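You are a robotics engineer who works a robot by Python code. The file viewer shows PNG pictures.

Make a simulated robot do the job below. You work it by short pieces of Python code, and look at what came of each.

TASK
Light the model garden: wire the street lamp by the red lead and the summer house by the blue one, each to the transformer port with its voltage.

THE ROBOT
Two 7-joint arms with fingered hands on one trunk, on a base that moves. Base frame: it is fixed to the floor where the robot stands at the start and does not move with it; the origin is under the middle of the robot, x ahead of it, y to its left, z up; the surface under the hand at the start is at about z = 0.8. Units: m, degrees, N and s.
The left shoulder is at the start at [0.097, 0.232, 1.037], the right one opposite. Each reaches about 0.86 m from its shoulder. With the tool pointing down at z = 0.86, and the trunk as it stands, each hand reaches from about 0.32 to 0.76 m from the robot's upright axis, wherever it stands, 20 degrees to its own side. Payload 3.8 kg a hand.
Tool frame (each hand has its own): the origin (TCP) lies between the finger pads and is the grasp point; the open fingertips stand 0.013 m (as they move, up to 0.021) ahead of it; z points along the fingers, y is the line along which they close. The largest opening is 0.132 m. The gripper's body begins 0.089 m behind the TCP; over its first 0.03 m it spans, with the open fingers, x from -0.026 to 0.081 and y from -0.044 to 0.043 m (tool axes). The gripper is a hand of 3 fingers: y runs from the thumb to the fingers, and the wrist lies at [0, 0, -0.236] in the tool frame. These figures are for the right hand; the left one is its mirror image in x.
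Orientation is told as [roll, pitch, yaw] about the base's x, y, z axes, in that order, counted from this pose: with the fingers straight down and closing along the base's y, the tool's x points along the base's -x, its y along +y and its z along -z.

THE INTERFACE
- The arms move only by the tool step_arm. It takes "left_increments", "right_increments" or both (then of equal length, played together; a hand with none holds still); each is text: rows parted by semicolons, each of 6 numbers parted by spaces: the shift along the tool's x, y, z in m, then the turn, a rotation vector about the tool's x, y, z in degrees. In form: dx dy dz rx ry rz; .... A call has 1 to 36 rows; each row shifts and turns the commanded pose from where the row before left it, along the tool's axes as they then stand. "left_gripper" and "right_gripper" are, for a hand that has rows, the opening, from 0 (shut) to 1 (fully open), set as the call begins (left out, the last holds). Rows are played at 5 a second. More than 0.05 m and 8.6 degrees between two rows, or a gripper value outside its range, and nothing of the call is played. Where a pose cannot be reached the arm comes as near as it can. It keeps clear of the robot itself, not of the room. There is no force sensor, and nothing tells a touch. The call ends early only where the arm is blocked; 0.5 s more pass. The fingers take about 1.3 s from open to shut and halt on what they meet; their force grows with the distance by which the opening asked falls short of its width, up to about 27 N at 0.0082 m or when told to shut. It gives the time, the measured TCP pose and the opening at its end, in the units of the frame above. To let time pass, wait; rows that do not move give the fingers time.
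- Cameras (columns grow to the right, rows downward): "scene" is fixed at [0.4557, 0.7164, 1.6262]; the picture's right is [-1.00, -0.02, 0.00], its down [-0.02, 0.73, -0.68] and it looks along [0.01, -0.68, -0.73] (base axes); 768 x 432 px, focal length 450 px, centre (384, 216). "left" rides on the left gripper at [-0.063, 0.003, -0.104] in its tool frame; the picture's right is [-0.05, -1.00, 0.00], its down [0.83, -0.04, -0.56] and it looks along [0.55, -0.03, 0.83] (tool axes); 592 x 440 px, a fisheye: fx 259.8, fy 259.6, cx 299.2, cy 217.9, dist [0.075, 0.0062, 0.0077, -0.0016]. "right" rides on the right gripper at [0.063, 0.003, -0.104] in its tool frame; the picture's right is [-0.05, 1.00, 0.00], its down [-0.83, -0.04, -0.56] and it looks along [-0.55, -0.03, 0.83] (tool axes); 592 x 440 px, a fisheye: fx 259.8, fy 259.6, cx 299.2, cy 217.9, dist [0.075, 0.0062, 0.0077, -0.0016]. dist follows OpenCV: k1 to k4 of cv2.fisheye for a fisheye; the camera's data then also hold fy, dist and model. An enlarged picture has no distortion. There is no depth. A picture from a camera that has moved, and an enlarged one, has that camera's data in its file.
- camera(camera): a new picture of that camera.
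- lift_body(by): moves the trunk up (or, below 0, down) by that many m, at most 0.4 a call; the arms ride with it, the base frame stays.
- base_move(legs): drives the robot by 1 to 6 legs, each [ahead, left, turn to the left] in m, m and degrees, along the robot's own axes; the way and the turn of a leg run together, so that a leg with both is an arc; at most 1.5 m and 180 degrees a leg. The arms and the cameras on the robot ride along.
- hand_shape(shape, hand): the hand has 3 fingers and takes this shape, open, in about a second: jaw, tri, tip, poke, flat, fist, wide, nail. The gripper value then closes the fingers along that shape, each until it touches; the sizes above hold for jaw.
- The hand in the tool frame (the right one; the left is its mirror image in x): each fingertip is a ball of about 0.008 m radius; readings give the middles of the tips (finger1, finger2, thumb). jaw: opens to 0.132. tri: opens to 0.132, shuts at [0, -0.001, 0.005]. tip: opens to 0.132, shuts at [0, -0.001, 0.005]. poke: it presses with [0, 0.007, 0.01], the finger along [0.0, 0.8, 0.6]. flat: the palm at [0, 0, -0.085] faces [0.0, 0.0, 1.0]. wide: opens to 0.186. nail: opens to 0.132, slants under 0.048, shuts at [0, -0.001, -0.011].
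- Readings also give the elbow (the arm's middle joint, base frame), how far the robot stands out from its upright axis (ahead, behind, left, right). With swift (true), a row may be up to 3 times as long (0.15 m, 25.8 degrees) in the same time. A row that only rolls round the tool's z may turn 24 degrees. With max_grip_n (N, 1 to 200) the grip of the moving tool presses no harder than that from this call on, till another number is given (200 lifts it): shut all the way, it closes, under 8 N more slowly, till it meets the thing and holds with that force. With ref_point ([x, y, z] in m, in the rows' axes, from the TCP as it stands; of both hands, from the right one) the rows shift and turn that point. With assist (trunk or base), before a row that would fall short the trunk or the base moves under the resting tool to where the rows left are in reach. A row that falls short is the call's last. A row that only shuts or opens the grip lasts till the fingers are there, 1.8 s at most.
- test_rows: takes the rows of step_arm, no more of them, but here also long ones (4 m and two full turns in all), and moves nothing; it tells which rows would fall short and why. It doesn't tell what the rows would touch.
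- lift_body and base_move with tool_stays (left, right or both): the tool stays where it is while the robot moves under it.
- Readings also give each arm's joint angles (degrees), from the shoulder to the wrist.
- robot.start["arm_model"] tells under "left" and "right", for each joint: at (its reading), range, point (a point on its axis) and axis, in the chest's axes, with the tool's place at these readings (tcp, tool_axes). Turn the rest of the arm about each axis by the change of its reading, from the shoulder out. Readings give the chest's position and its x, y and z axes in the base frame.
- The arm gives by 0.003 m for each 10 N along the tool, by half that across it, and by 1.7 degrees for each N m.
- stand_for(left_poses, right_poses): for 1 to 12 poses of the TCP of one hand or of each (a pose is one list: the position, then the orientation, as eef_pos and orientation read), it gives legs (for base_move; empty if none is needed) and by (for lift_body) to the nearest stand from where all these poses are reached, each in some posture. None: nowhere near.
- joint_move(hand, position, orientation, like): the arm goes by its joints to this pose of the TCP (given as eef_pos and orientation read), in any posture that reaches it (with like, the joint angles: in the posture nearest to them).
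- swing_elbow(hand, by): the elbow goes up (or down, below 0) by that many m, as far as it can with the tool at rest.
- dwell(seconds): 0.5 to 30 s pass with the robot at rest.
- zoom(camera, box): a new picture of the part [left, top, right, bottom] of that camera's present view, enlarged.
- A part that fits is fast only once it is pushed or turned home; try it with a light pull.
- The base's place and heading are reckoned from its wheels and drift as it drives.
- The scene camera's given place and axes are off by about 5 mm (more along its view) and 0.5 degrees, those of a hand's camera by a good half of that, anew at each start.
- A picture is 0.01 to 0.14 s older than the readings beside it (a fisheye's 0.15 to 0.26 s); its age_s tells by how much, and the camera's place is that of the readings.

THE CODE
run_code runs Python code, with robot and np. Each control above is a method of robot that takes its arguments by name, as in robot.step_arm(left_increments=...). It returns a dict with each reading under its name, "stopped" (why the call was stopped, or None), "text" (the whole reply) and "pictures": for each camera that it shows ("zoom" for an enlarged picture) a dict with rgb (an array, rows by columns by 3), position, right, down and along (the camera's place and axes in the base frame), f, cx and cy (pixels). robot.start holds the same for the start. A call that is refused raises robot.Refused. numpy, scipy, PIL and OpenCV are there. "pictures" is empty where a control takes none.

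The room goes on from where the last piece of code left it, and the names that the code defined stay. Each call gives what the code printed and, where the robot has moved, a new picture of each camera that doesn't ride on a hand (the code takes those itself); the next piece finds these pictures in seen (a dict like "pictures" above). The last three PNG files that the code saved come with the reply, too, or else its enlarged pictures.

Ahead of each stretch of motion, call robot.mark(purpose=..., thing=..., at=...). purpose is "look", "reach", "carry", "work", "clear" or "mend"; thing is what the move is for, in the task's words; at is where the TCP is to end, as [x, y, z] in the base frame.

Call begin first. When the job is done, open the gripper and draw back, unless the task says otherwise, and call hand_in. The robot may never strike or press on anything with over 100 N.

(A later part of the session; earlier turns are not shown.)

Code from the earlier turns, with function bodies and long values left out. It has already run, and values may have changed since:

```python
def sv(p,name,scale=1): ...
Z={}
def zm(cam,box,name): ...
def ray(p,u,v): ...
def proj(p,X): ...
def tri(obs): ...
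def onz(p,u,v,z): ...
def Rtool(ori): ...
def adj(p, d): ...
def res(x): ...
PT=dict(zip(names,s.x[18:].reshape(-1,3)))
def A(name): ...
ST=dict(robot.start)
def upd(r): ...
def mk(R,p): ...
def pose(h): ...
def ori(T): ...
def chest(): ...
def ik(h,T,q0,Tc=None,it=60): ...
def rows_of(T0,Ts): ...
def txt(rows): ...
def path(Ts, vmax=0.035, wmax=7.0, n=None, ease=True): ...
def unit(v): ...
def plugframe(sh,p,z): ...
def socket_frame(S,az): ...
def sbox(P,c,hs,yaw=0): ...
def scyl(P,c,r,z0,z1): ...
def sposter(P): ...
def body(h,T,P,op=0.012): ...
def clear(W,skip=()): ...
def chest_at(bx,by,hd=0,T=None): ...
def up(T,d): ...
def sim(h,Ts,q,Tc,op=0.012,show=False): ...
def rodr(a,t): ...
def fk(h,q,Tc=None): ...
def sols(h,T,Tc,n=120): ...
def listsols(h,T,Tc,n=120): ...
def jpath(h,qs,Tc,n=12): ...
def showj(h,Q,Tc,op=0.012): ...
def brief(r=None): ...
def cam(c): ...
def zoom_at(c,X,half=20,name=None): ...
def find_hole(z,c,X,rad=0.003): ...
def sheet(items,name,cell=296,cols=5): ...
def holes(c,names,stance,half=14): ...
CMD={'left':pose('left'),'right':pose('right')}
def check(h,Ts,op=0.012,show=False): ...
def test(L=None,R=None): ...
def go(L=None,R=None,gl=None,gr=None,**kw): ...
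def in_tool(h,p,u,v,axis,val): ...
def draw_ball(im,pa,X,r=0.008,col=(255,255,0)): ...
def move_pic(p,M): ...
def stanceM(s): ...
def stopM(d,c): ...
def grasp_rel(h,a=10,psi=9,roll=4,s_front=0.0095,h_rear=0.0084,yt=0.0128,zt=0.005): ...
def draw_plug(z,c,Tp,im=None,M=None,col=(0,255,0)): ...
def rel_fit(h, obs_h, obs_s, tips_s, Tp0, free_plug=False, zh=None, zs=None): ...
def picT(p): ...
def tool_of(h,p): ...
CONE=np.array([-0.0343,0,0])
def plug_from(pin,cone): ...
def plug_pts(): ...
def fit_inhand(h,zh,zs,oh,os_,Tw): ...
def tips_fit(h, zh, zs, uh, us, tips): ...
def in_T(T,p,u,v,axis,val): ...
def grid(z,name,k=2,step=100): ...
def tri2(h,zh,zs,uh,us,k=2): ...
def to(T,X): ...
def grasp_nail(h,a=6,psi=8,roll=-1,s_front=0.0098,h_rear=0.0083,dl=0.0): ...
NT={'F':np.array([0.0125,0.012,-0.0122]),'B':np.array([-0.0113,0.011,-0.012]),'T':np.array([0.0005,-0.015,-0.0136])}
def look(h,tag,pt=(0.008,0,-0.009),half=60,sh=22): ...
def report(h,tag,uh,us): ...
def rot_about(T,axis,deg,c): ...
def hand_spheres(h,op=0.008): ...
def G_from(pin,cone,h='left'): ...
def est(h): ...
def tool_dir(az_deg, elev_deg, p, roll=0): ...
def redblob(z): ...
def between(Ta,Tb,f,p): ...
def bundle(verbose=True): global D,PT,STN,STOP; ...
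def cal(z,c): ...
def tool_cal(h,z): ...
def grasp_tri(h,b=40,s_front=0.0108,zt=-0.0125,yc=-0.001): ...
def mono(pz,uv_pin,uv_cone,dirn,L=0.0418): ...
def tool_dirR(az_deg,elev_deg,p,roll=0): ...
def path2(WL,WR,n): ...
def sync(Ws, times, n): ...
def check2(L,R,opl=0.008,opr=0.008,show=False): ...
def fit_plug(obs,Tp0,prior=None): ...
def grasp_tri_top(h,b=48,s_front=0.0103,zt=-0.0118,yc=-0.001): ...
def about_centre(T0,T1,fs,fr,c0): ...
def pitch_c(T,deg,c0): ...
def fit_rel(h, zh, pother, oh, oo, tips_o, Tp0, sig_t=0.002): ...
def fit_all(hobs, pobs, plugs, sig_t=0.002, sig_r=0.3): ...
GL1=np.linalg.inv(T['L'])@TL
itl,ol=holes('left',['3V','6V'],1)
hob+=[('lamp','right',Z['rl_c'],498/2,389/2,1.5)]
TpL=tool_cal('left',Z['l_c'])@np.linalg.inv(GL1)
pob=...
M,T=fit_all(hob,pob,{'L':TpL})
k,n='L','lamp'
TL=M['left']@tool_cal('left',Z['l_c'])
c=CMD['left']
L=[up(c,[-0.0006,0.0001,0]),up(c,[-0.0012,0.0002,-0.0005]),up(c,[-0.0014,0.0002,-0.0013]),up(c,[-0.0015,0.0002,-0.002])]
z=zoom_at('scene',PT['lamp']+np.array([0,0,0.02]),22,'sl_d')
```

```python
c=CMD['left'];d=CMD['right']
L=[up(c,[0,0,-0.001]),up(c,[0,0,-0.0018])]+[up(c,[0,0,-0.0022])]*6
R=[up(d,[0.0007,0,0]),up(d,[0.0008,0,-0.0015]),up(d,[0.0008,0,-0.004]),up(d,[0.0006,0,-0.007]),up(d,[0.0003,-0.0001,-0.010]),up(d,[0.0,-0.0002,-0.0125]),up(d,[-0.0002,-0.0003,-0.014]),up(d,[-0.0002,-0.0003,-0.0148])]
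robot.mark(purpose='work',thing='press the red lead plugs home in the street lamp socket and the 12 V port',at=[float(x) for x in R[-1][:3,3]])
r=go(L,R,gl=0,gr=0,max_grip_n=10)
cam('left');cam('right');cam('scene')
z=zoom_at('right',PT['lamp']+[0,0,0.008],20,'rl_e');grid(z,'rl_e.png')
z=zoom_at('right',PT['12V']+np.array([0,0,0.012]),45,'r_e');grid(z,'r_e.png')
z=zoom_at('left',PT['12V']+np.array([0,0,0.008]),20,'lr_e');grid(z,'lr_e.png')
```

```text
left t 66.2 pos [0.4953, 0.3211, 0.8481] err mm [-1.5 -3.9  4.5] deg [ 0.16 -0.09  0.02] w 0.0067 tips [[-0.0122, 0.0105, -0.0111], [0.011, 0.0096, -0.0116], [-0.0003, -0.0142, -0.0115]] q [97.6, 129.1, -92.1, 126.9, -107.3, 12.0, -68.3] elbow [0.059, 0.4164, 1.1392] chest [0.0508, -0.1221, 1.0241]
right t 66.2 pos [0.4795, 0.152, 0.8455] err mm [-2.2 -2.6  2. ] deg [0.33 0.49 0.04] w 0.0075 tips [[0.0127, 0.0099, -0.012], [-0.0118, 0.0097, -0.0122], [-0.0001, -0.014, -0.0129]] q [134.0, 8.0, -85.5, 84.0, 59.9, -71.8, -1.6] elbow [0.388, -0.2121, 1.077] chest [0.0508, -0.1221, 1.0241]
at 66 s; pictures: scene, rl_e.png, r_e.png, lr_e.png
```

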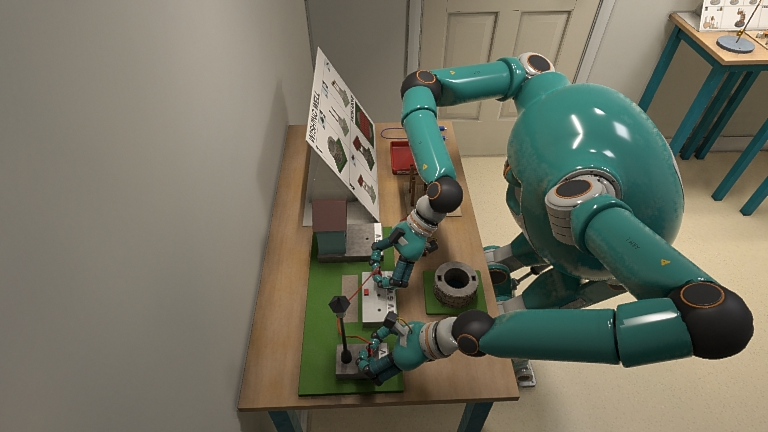

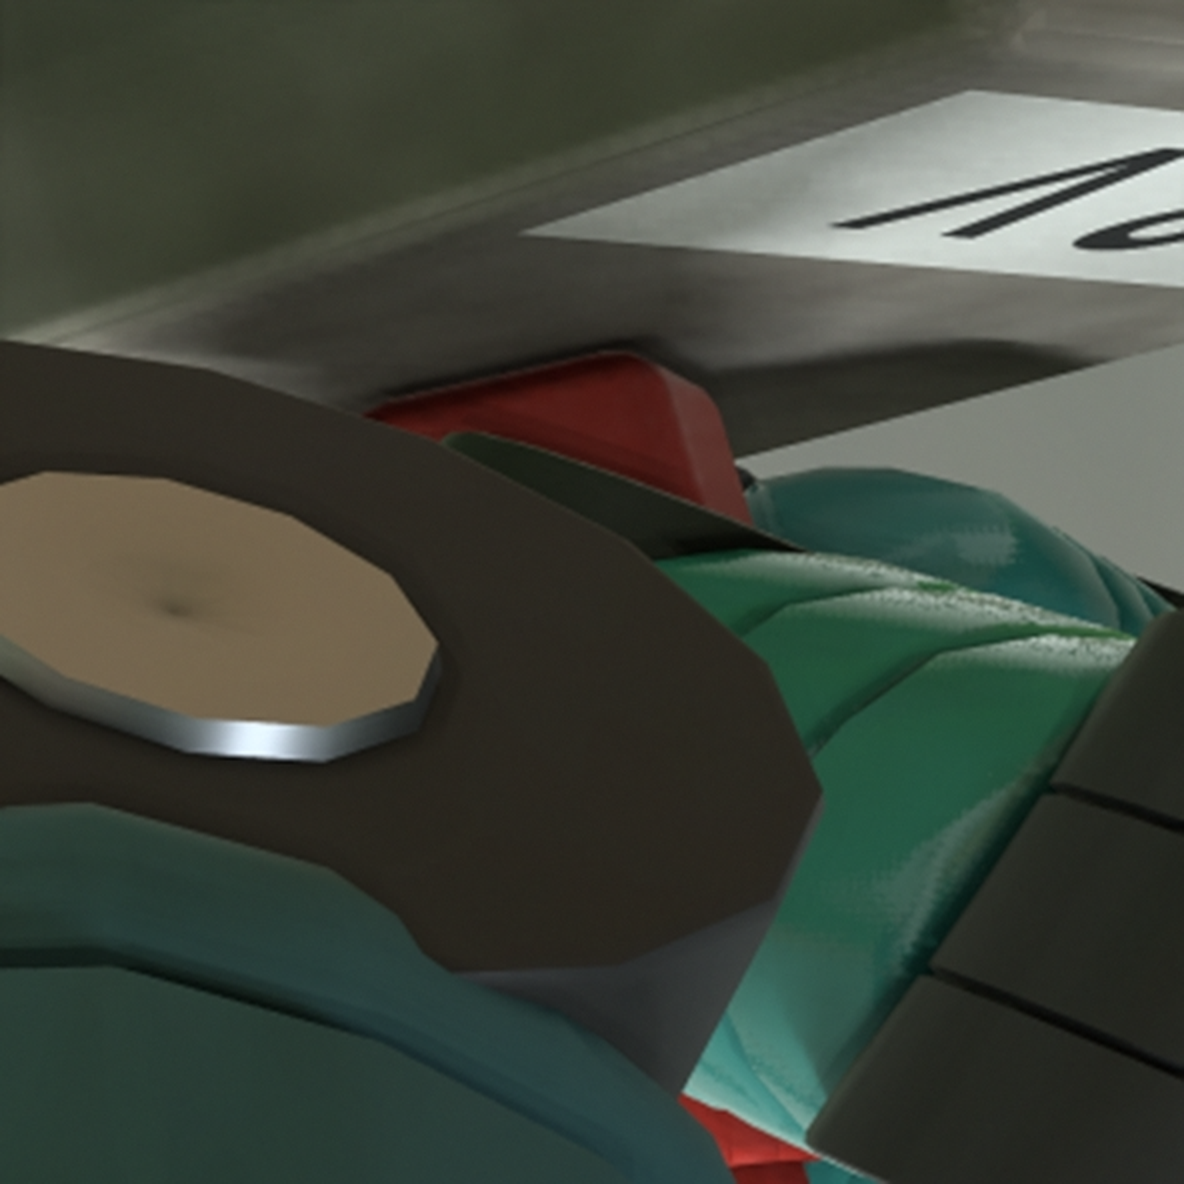

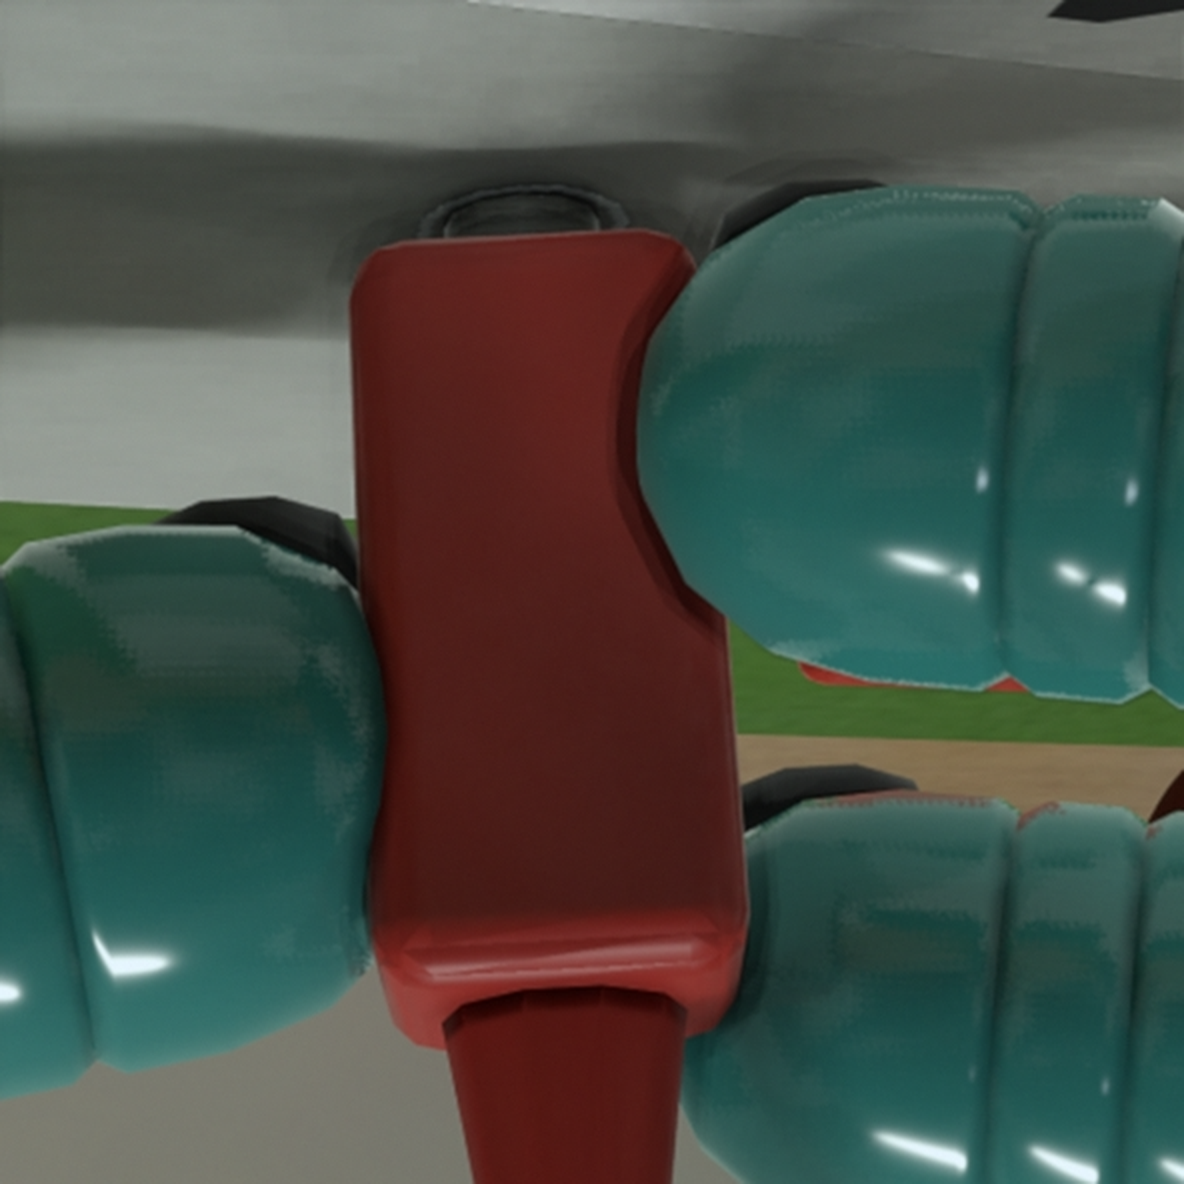

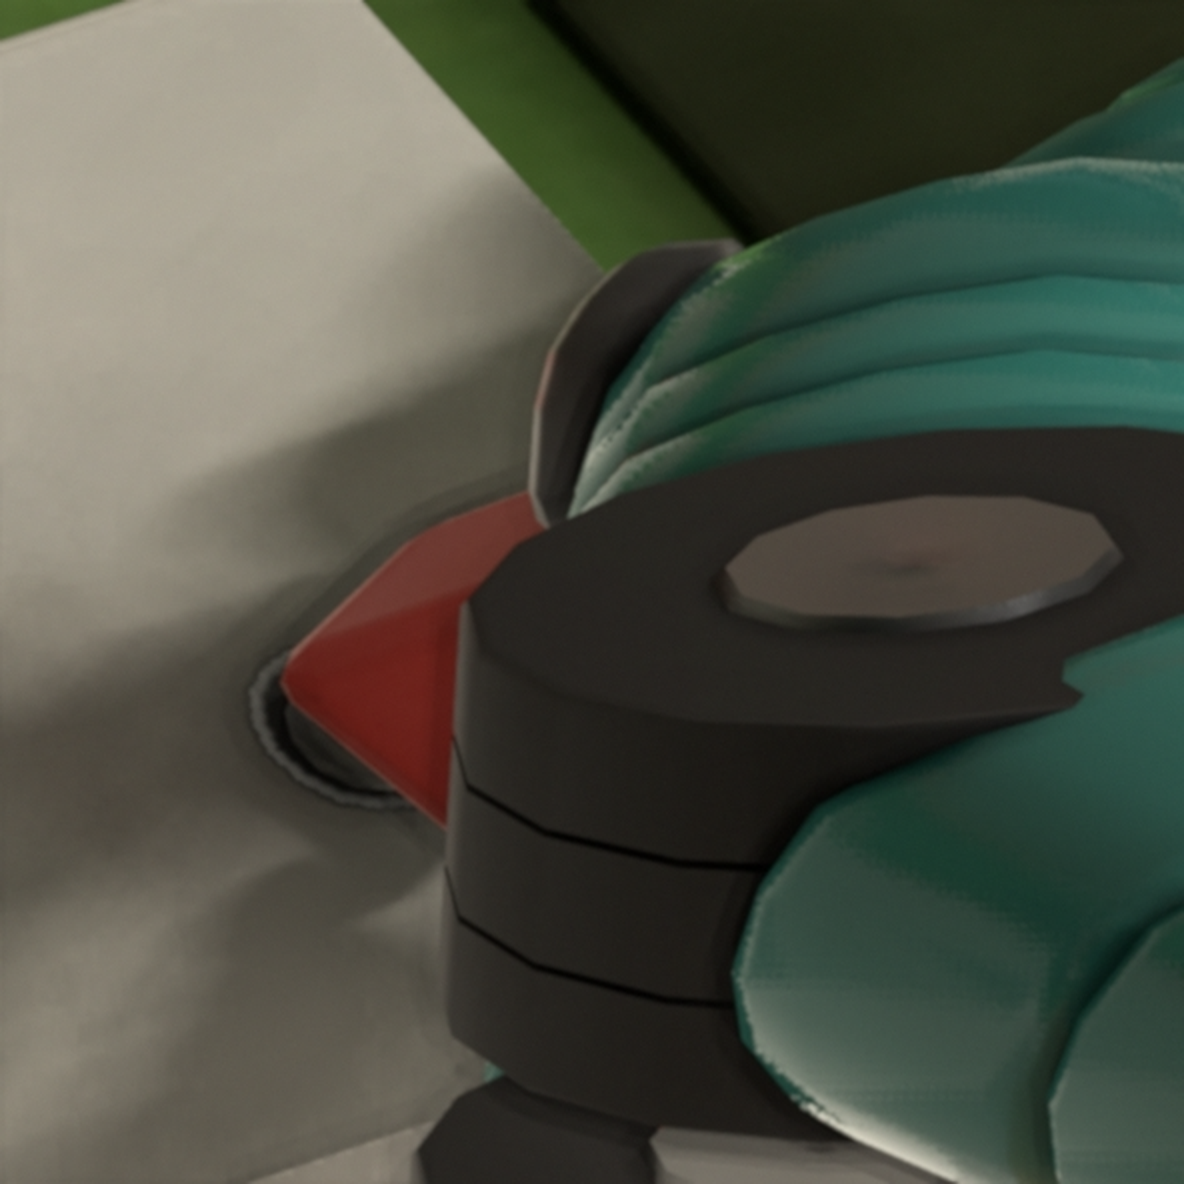

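```python
d=CMD['right']
R=[up(d,[0,0,0]),up(d,[-0.0001,0,-0.001]),up(d,[-0.0002,-0.0001,-0.0022]),up(d,[-0.0003,-0.0001,-0.0033]),up(d,[-0.0003,-0.0001,-0.004])]
robot.mark(purpose='work',thing='press the red lead plug home in the 12 V port',at=[float(x) for x in R[-1][:3,3]])
r=go(None,R,gr=0,max_grip_n=14)
cam('left');cam('right');cam('scene')
z=zoom_at('right',PT['12V']+np.array([0,0,0.012]),45,'r_f');grid(z,'r_f.png')
z=zoom_at('left',PT['12V']+np.array([0,0,0.008]),20,'lr_f');grid(z,'lr_f.png')
z=zoom_at('scene',[0.485,0.24,0.88],70,'s_ov');
```

```text
right t 67.4 pos [0.4801, 0.1523, 0.843] err mm [-1.3 -2.2  3.5] deg [ 0.16  0.3  -0.15] w 0.007 tips [[0.0127, 0.0099, -0.012], [-0.0118, 0.0097, -0.0111], [-0.0006, -0.0127, -0.0119]] q [133.7, 7.8, -85.7, 83.8, 59.6, -71.8, -1.5] elbow [0.3868, -0.2115, 1.0782] chest [0.0504, -0.1222, 1.0241]
at 67 s; pictures: scene, r_f.png, lr_f.png, s_ov.png
```

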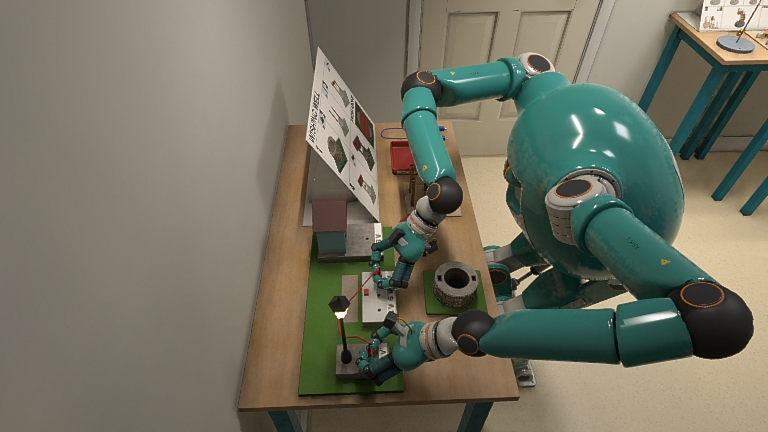

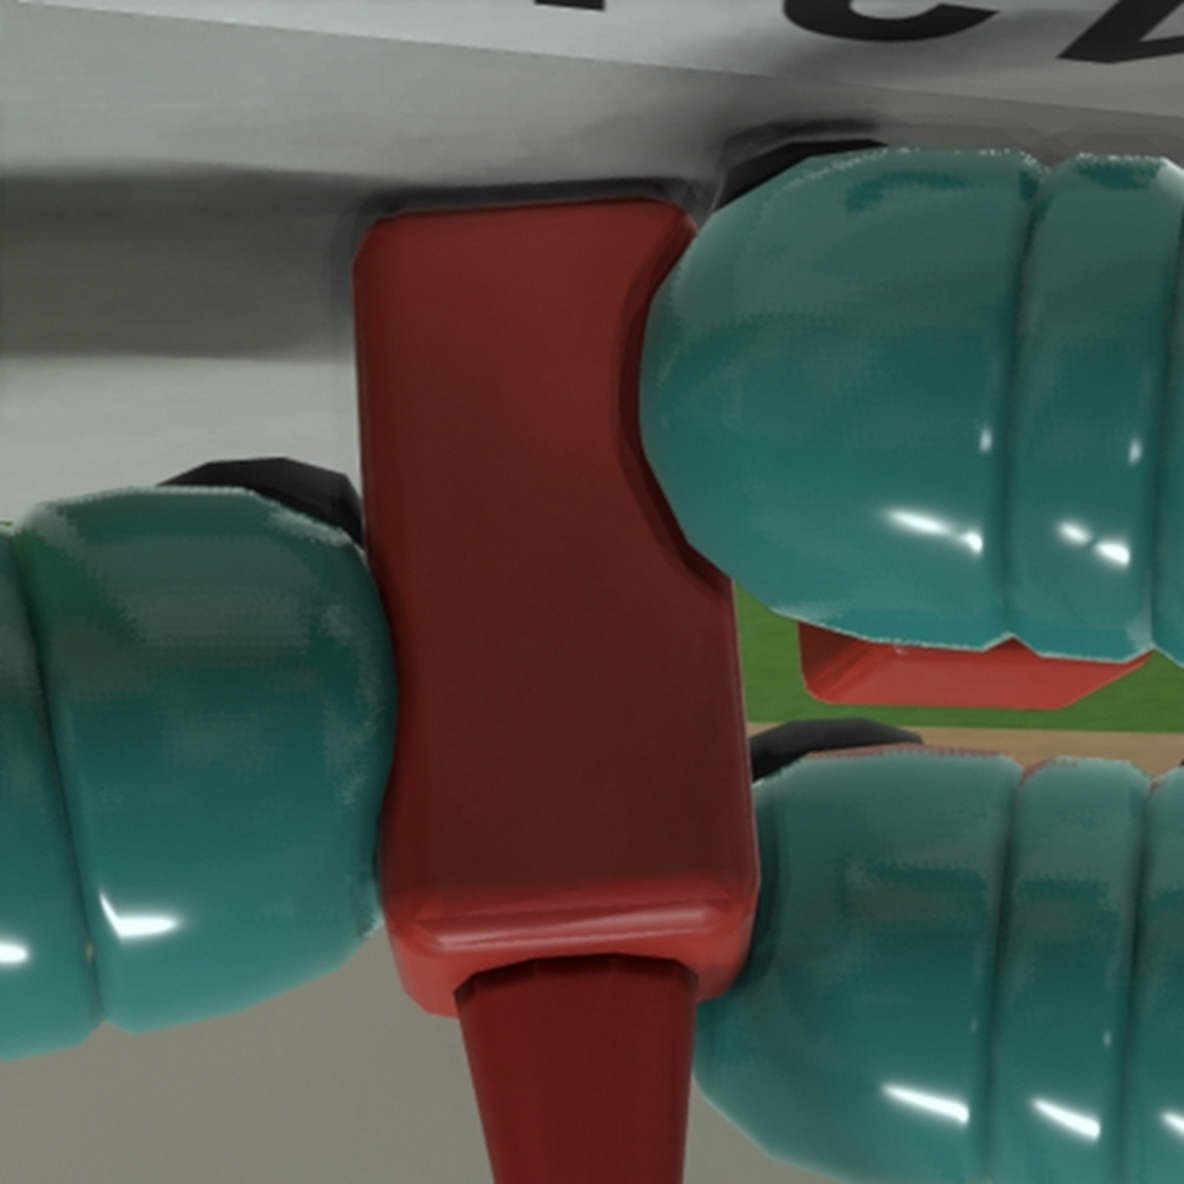

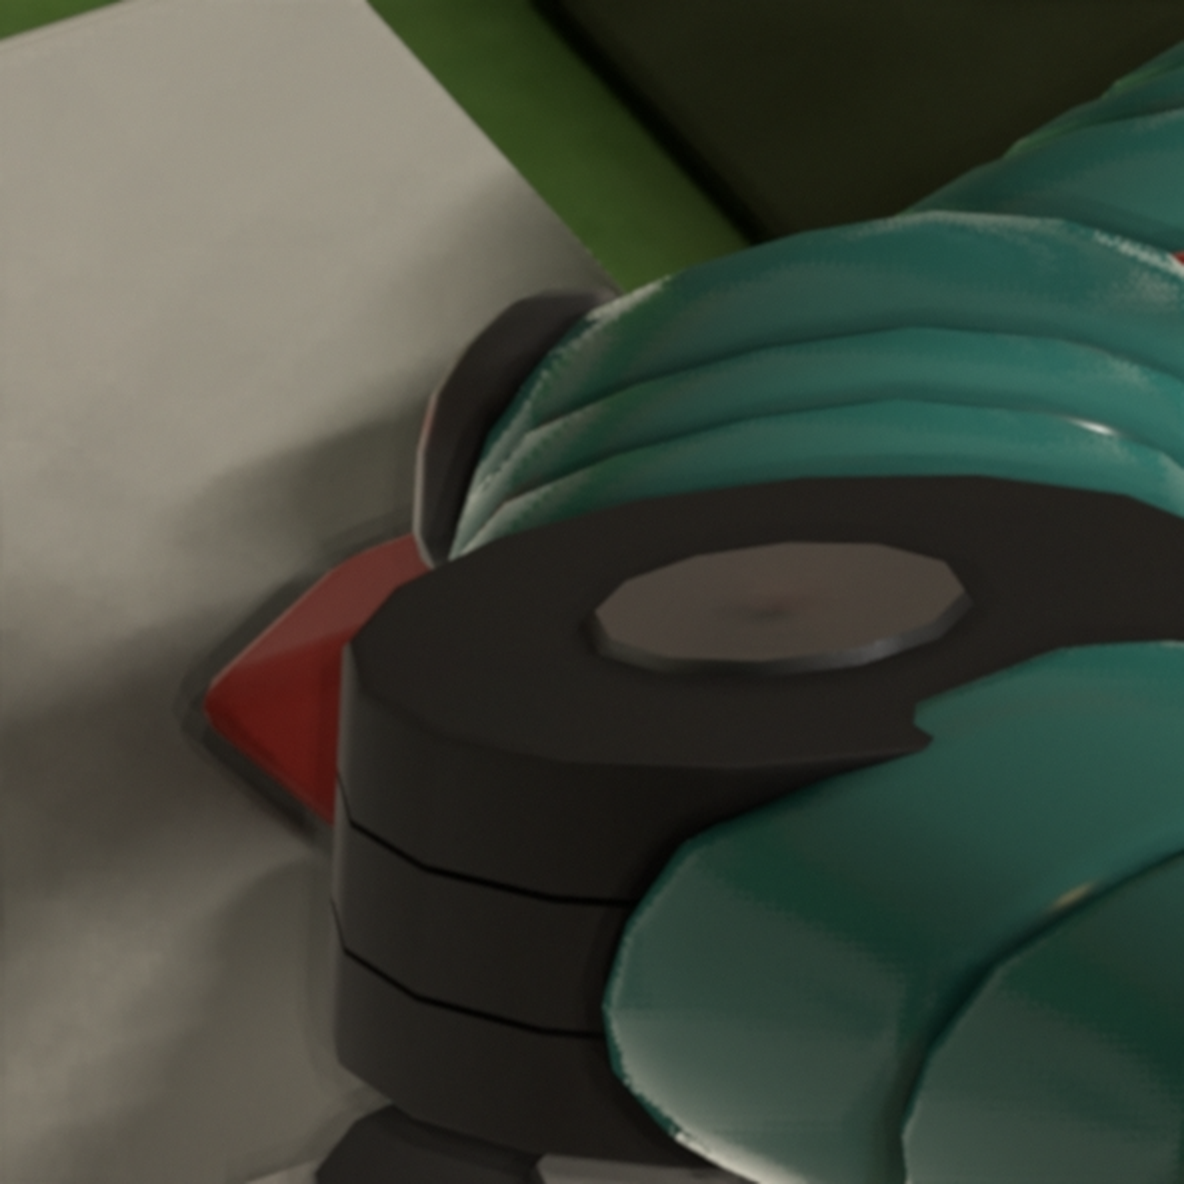

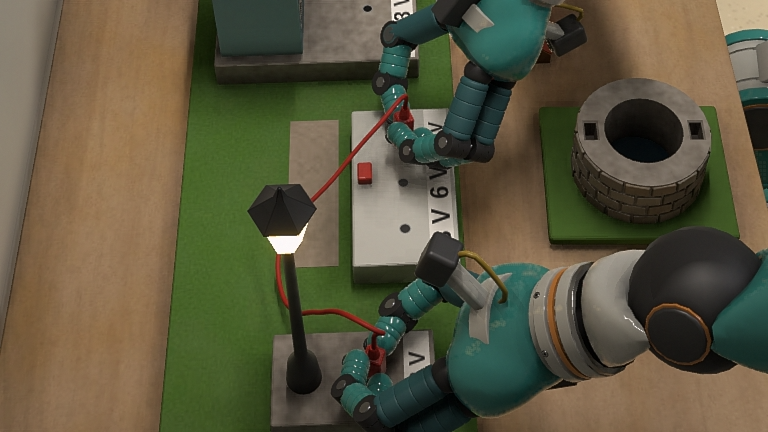

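```python
c=CMD['left'];d=CMD['right']
L=[up(c,[0.0003,0,0.002]),up(c,[0.0008,0,0.0045]),up(c,[0.001,0,0.0063]),up(c,[0.001,0,0.0065])]
R=[up(d,[0.0002,0,0.002]),up(d,[0.0005,0.0001,0.0045]),up(d,[0.0006,0.0002,0.0063]),up(d,[0.0006,0.0002,0.0065])]
robot.mark(purpose='work',thing='light pull on both red lead plugs',at=[float(x) for x in R[-1][:3,3]])
r=go(L,R,max_grip_n=10)
cam('left');cam('right');cam('scene')
z=zoom_at('right',PT['lamp']+[0,0,0.008],20,'rl_g');grid(z,'rl_g.png')
z=zoom_at('right',PT['12V']+np.array([0,0,0.012]),45,'r_g');grid(z,'r_g.png')
z=zoom_at('scene',[0.485,0.24,0.88],70,'s_ov');
```

```text
left t 68.5 pos [0.4958, 0.3228, 0.8498] err mm [-2.  -2.2 -0.3] deg [0.16 0.23 0.17] w 0.0059 tips [[-0.0122, 0.0105, -0.0111], [0.011, 0.0096, -0.0116], [-0.0003, -0.0142, -0.0115]] q [96.5, 129.4, -90.7, 126.8, -104.2, 12.4, -70.7] elbow [0.0565, 0.414, 1.1383] chest [0.0508, -0.1233, 1.0246]
right t 68.5 pos [0.4803, 0.1517, 0.8446] err mm [-1.7 -3.  -1.4] deg [ 0.02  0.78 -0.09] w 0.0066 tips [[0.0127, 0.0099, -0.012], [-0.0118, 0.0097, -0.0111], [-0.0006, -0.0127, -0.0119]] q [133.9, 7.8, -85.4, 83.7, 60.0, -72.0, -1.9] elbow [0.3845, -0.2132, 1.0759] chest [0.0508, -0.1233, 1.0246]
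at 69 s; pictures: scene, rl_g.png, r_g.png, s_ov.png
```

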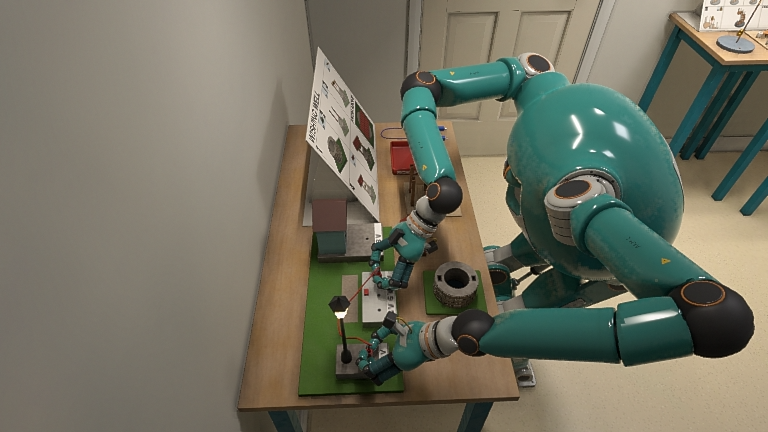

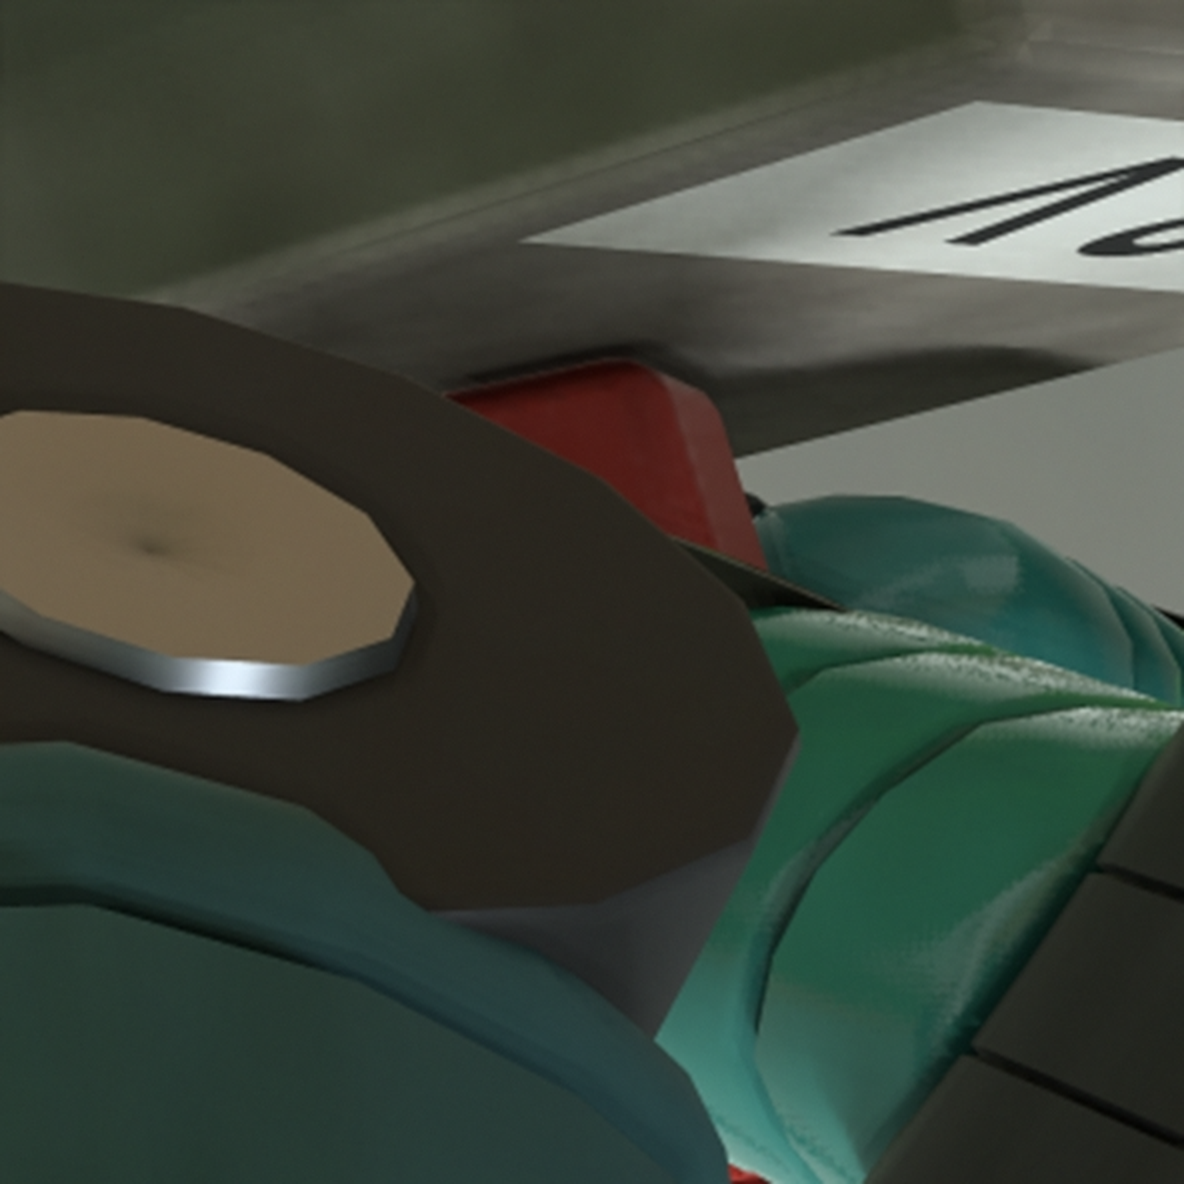

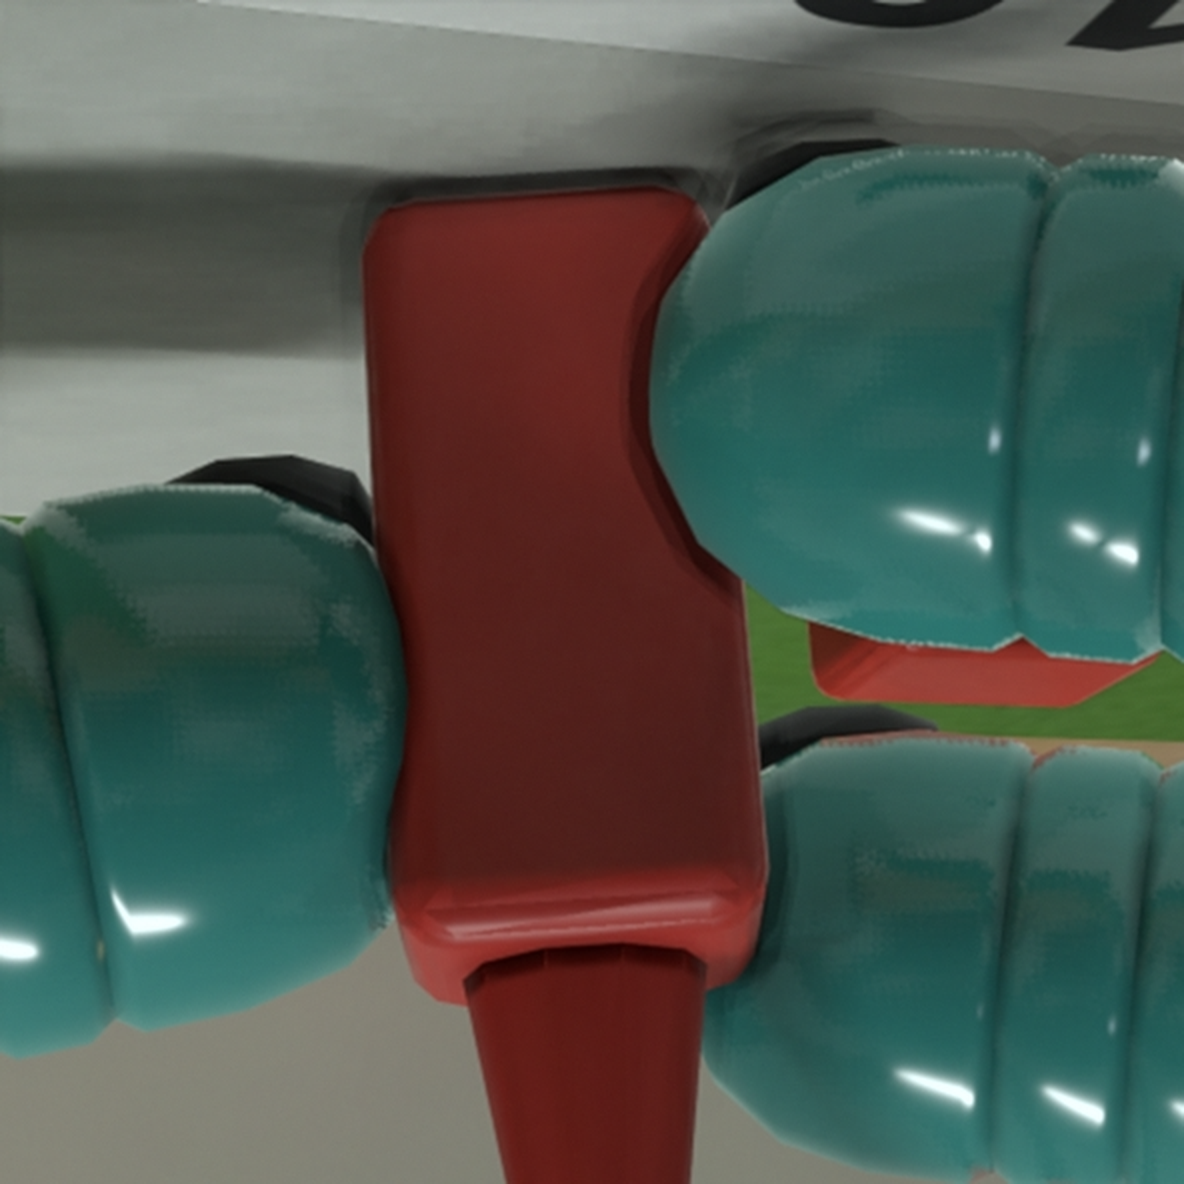

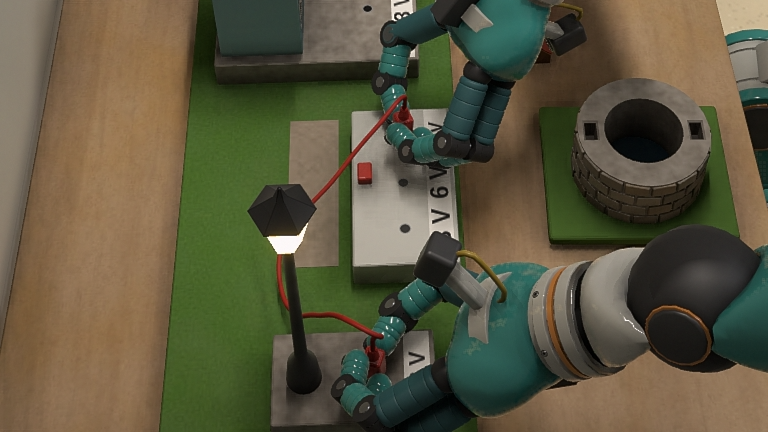

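```python
c=CMD['left'];d=CMD['right']
L=[up(c,0.0008),up(c,0.0013)];R=[up(d,0.0008),up(d,0.0013)]
robot.mark(purpose='work',thing='light pull on both red lead plugs',at=[float(x) for x in R[-1][:3,3]])
r=go(L,R,max_grip_n=4)
cam('left');cam('right');cam('scene')
z=zoom_at('right',PT['lamp']+[0,0,0.008],20,'rl_h');grid(z,'rl_h.png')
z=zoom_at('right',PT['12V']+np.array([0,0,0.012]),45,'r_h');grid(z,'r_h.png')
z=zoom_at('scene',[0.33,-0.40,0.81],32,'s_blue');grid(z,'s_blue.png')
```

```text
left t 69.4 pos [0.4945, 0.3251, 0.8514] err mm [-3.3  0.1  0. ] deg [0.16 0.23 0.07] w 0.0058 tips [[-0.0122, 0.009, -0.0112], [0.0123, 0.0101, -0.0099], [-0.0002, -0.0143, -0.0108]] q [96.5, 129.5, -90.5, 126.9, -103.8, 12.4, -71.0] elbow [0.0579, 0.4141, 1.1408] chest [0.051, -0.1232, 1.0241]
right t 69.4 pos [0.4786, 0.15, 0.845] err mm [-3.4 -4.7 -2.3] deg [-0.01  0.66 -0.15] w 0.0067 tips [[0.0127, 0.0099, -0.012], [-0.0115, 0.0111, -0.0101], [-0.0004, -0.0139, -0.0114]] q [134.9, 7.9, -86.2, 83.6, 61.0, -71.2, -1.6] elbow [0.3849, -0.2099, 1.0826] chest [0.051, -0.1232, 1.0241]
at 69 s; pictures: scene, rl_h.png, r_h.png, s_blue.png
```

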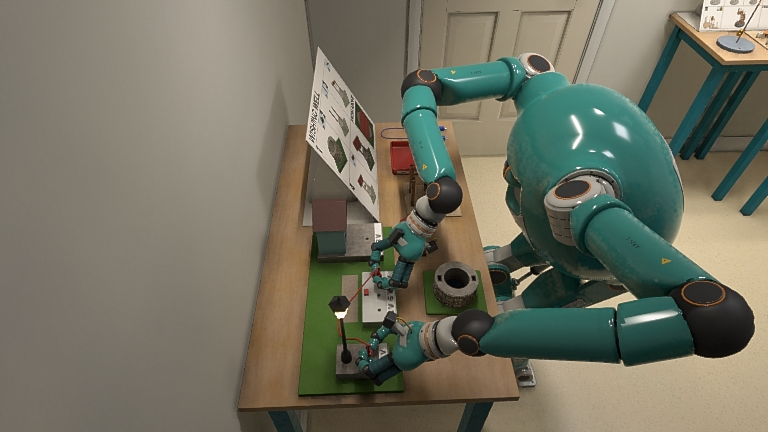

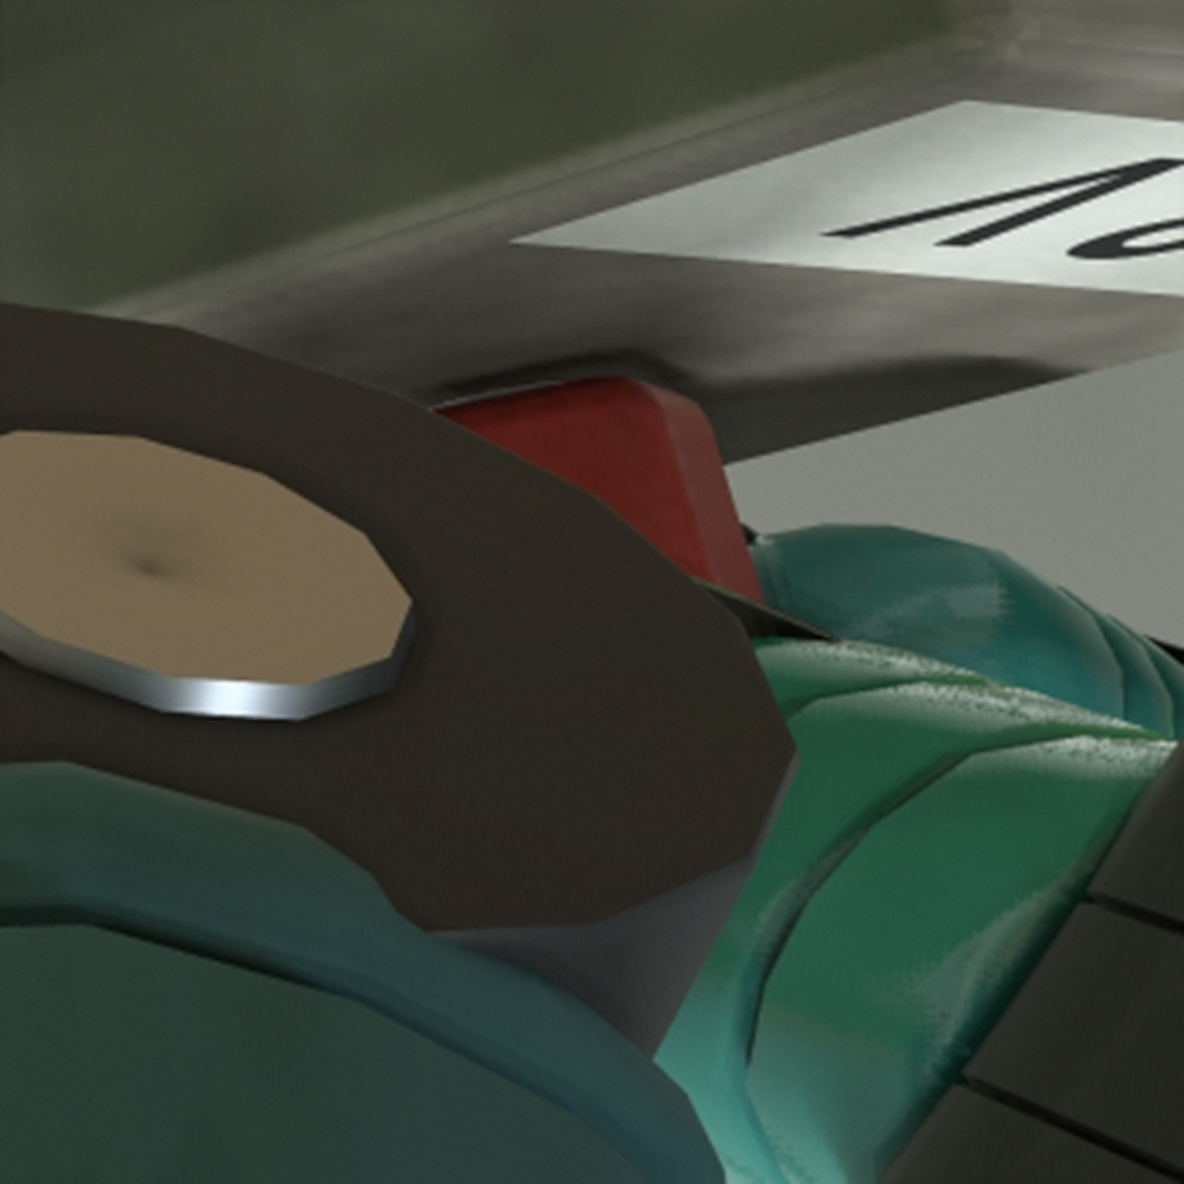

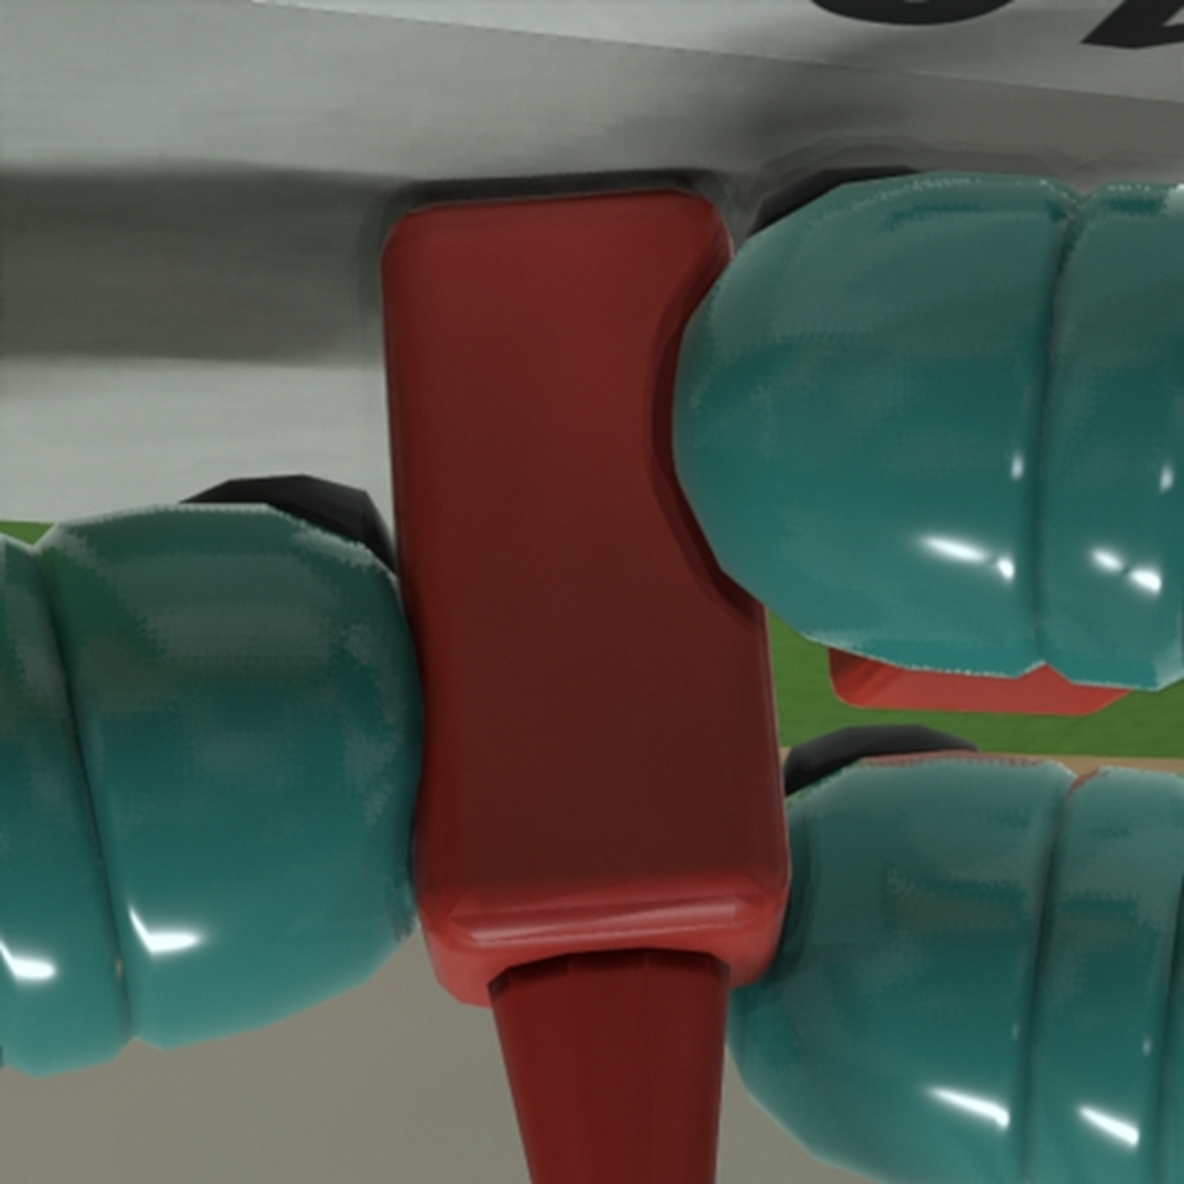

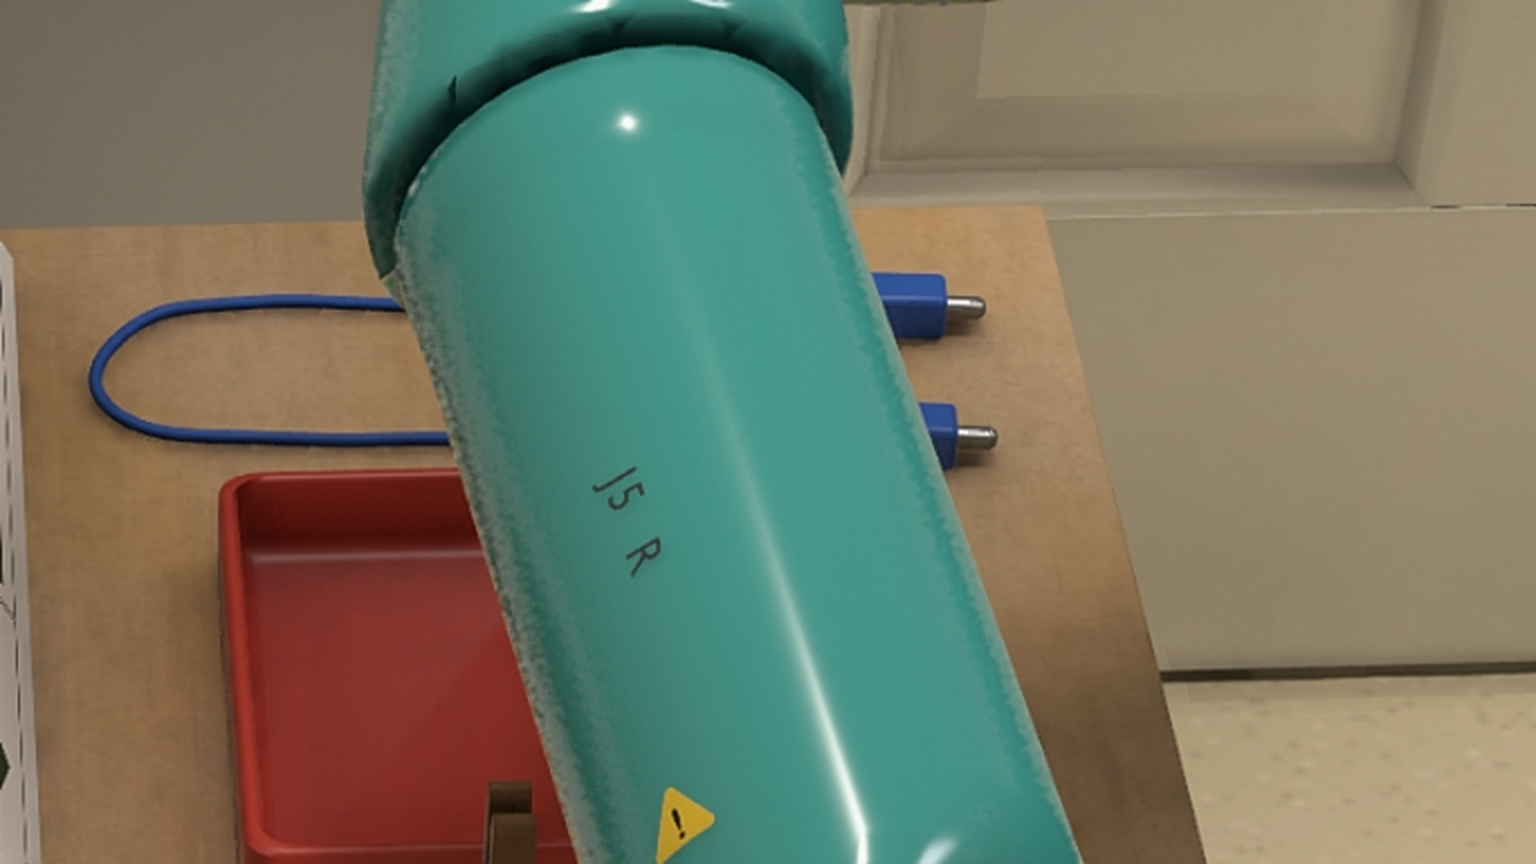

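```python
c=CMD['left']
L=[up(c,[-0.0002,0,-0.002]),up(c,[-0.0005,0,-0.0042]),up(c,[-0.0006,0,-0.005]),up(c,[-0.0004,0,-0.0032])]
robot.mark(purpose='work',thing='seat the red lead plug flush in the street lamp socket',at=[float(x) for x in L[-1][:3,3]])
r=go(L,None,max_grip_n=10)
cam('left');cam('right');cam('scene')
z=zoom_at('right',PT['lamp']+[0,0,0.008],20,'rl_i');grid(z,'rl_i.png')
print(NT)
print([j['range'] for j in robot.start['arm_model']['right']['joints']] if 'joints' in robot.start['arm_model']['right'] else robot.start['arm_model']['right'].keys())
```

```text
left t 70.5 pos [0.4968, 0.3225, 0.8503] err mm [-0.6 -2.5  2.1] deg [ 0.06 -0.16  0.04] w 0.0047 tips [[-0.0122, 0.009, -0.0112], [0.012, 0.0104, -0.0109], [-0.0002, -0.0127, -0.0122]] q [96.7, 129.4, -90.9, 126.9, -105.3, 12.1, -69.7] elbow [0.0559, 0.4116, 1.138] chest [0.0505, -0.1236, 1.0241]
{'F': array([ 0.0125,  0.012 , -0.0122]), 'B': array([-0.0113,  0.011 , -0.012 ]), 'T': array([ 0.0005, -0.015 , -0.0136])}
dict_keys(['at', 'range', 'point', 'axis', 'slides', 'tcp', 'tool_axes'])
at 70 s; pictures: scene, rl_i.png
```

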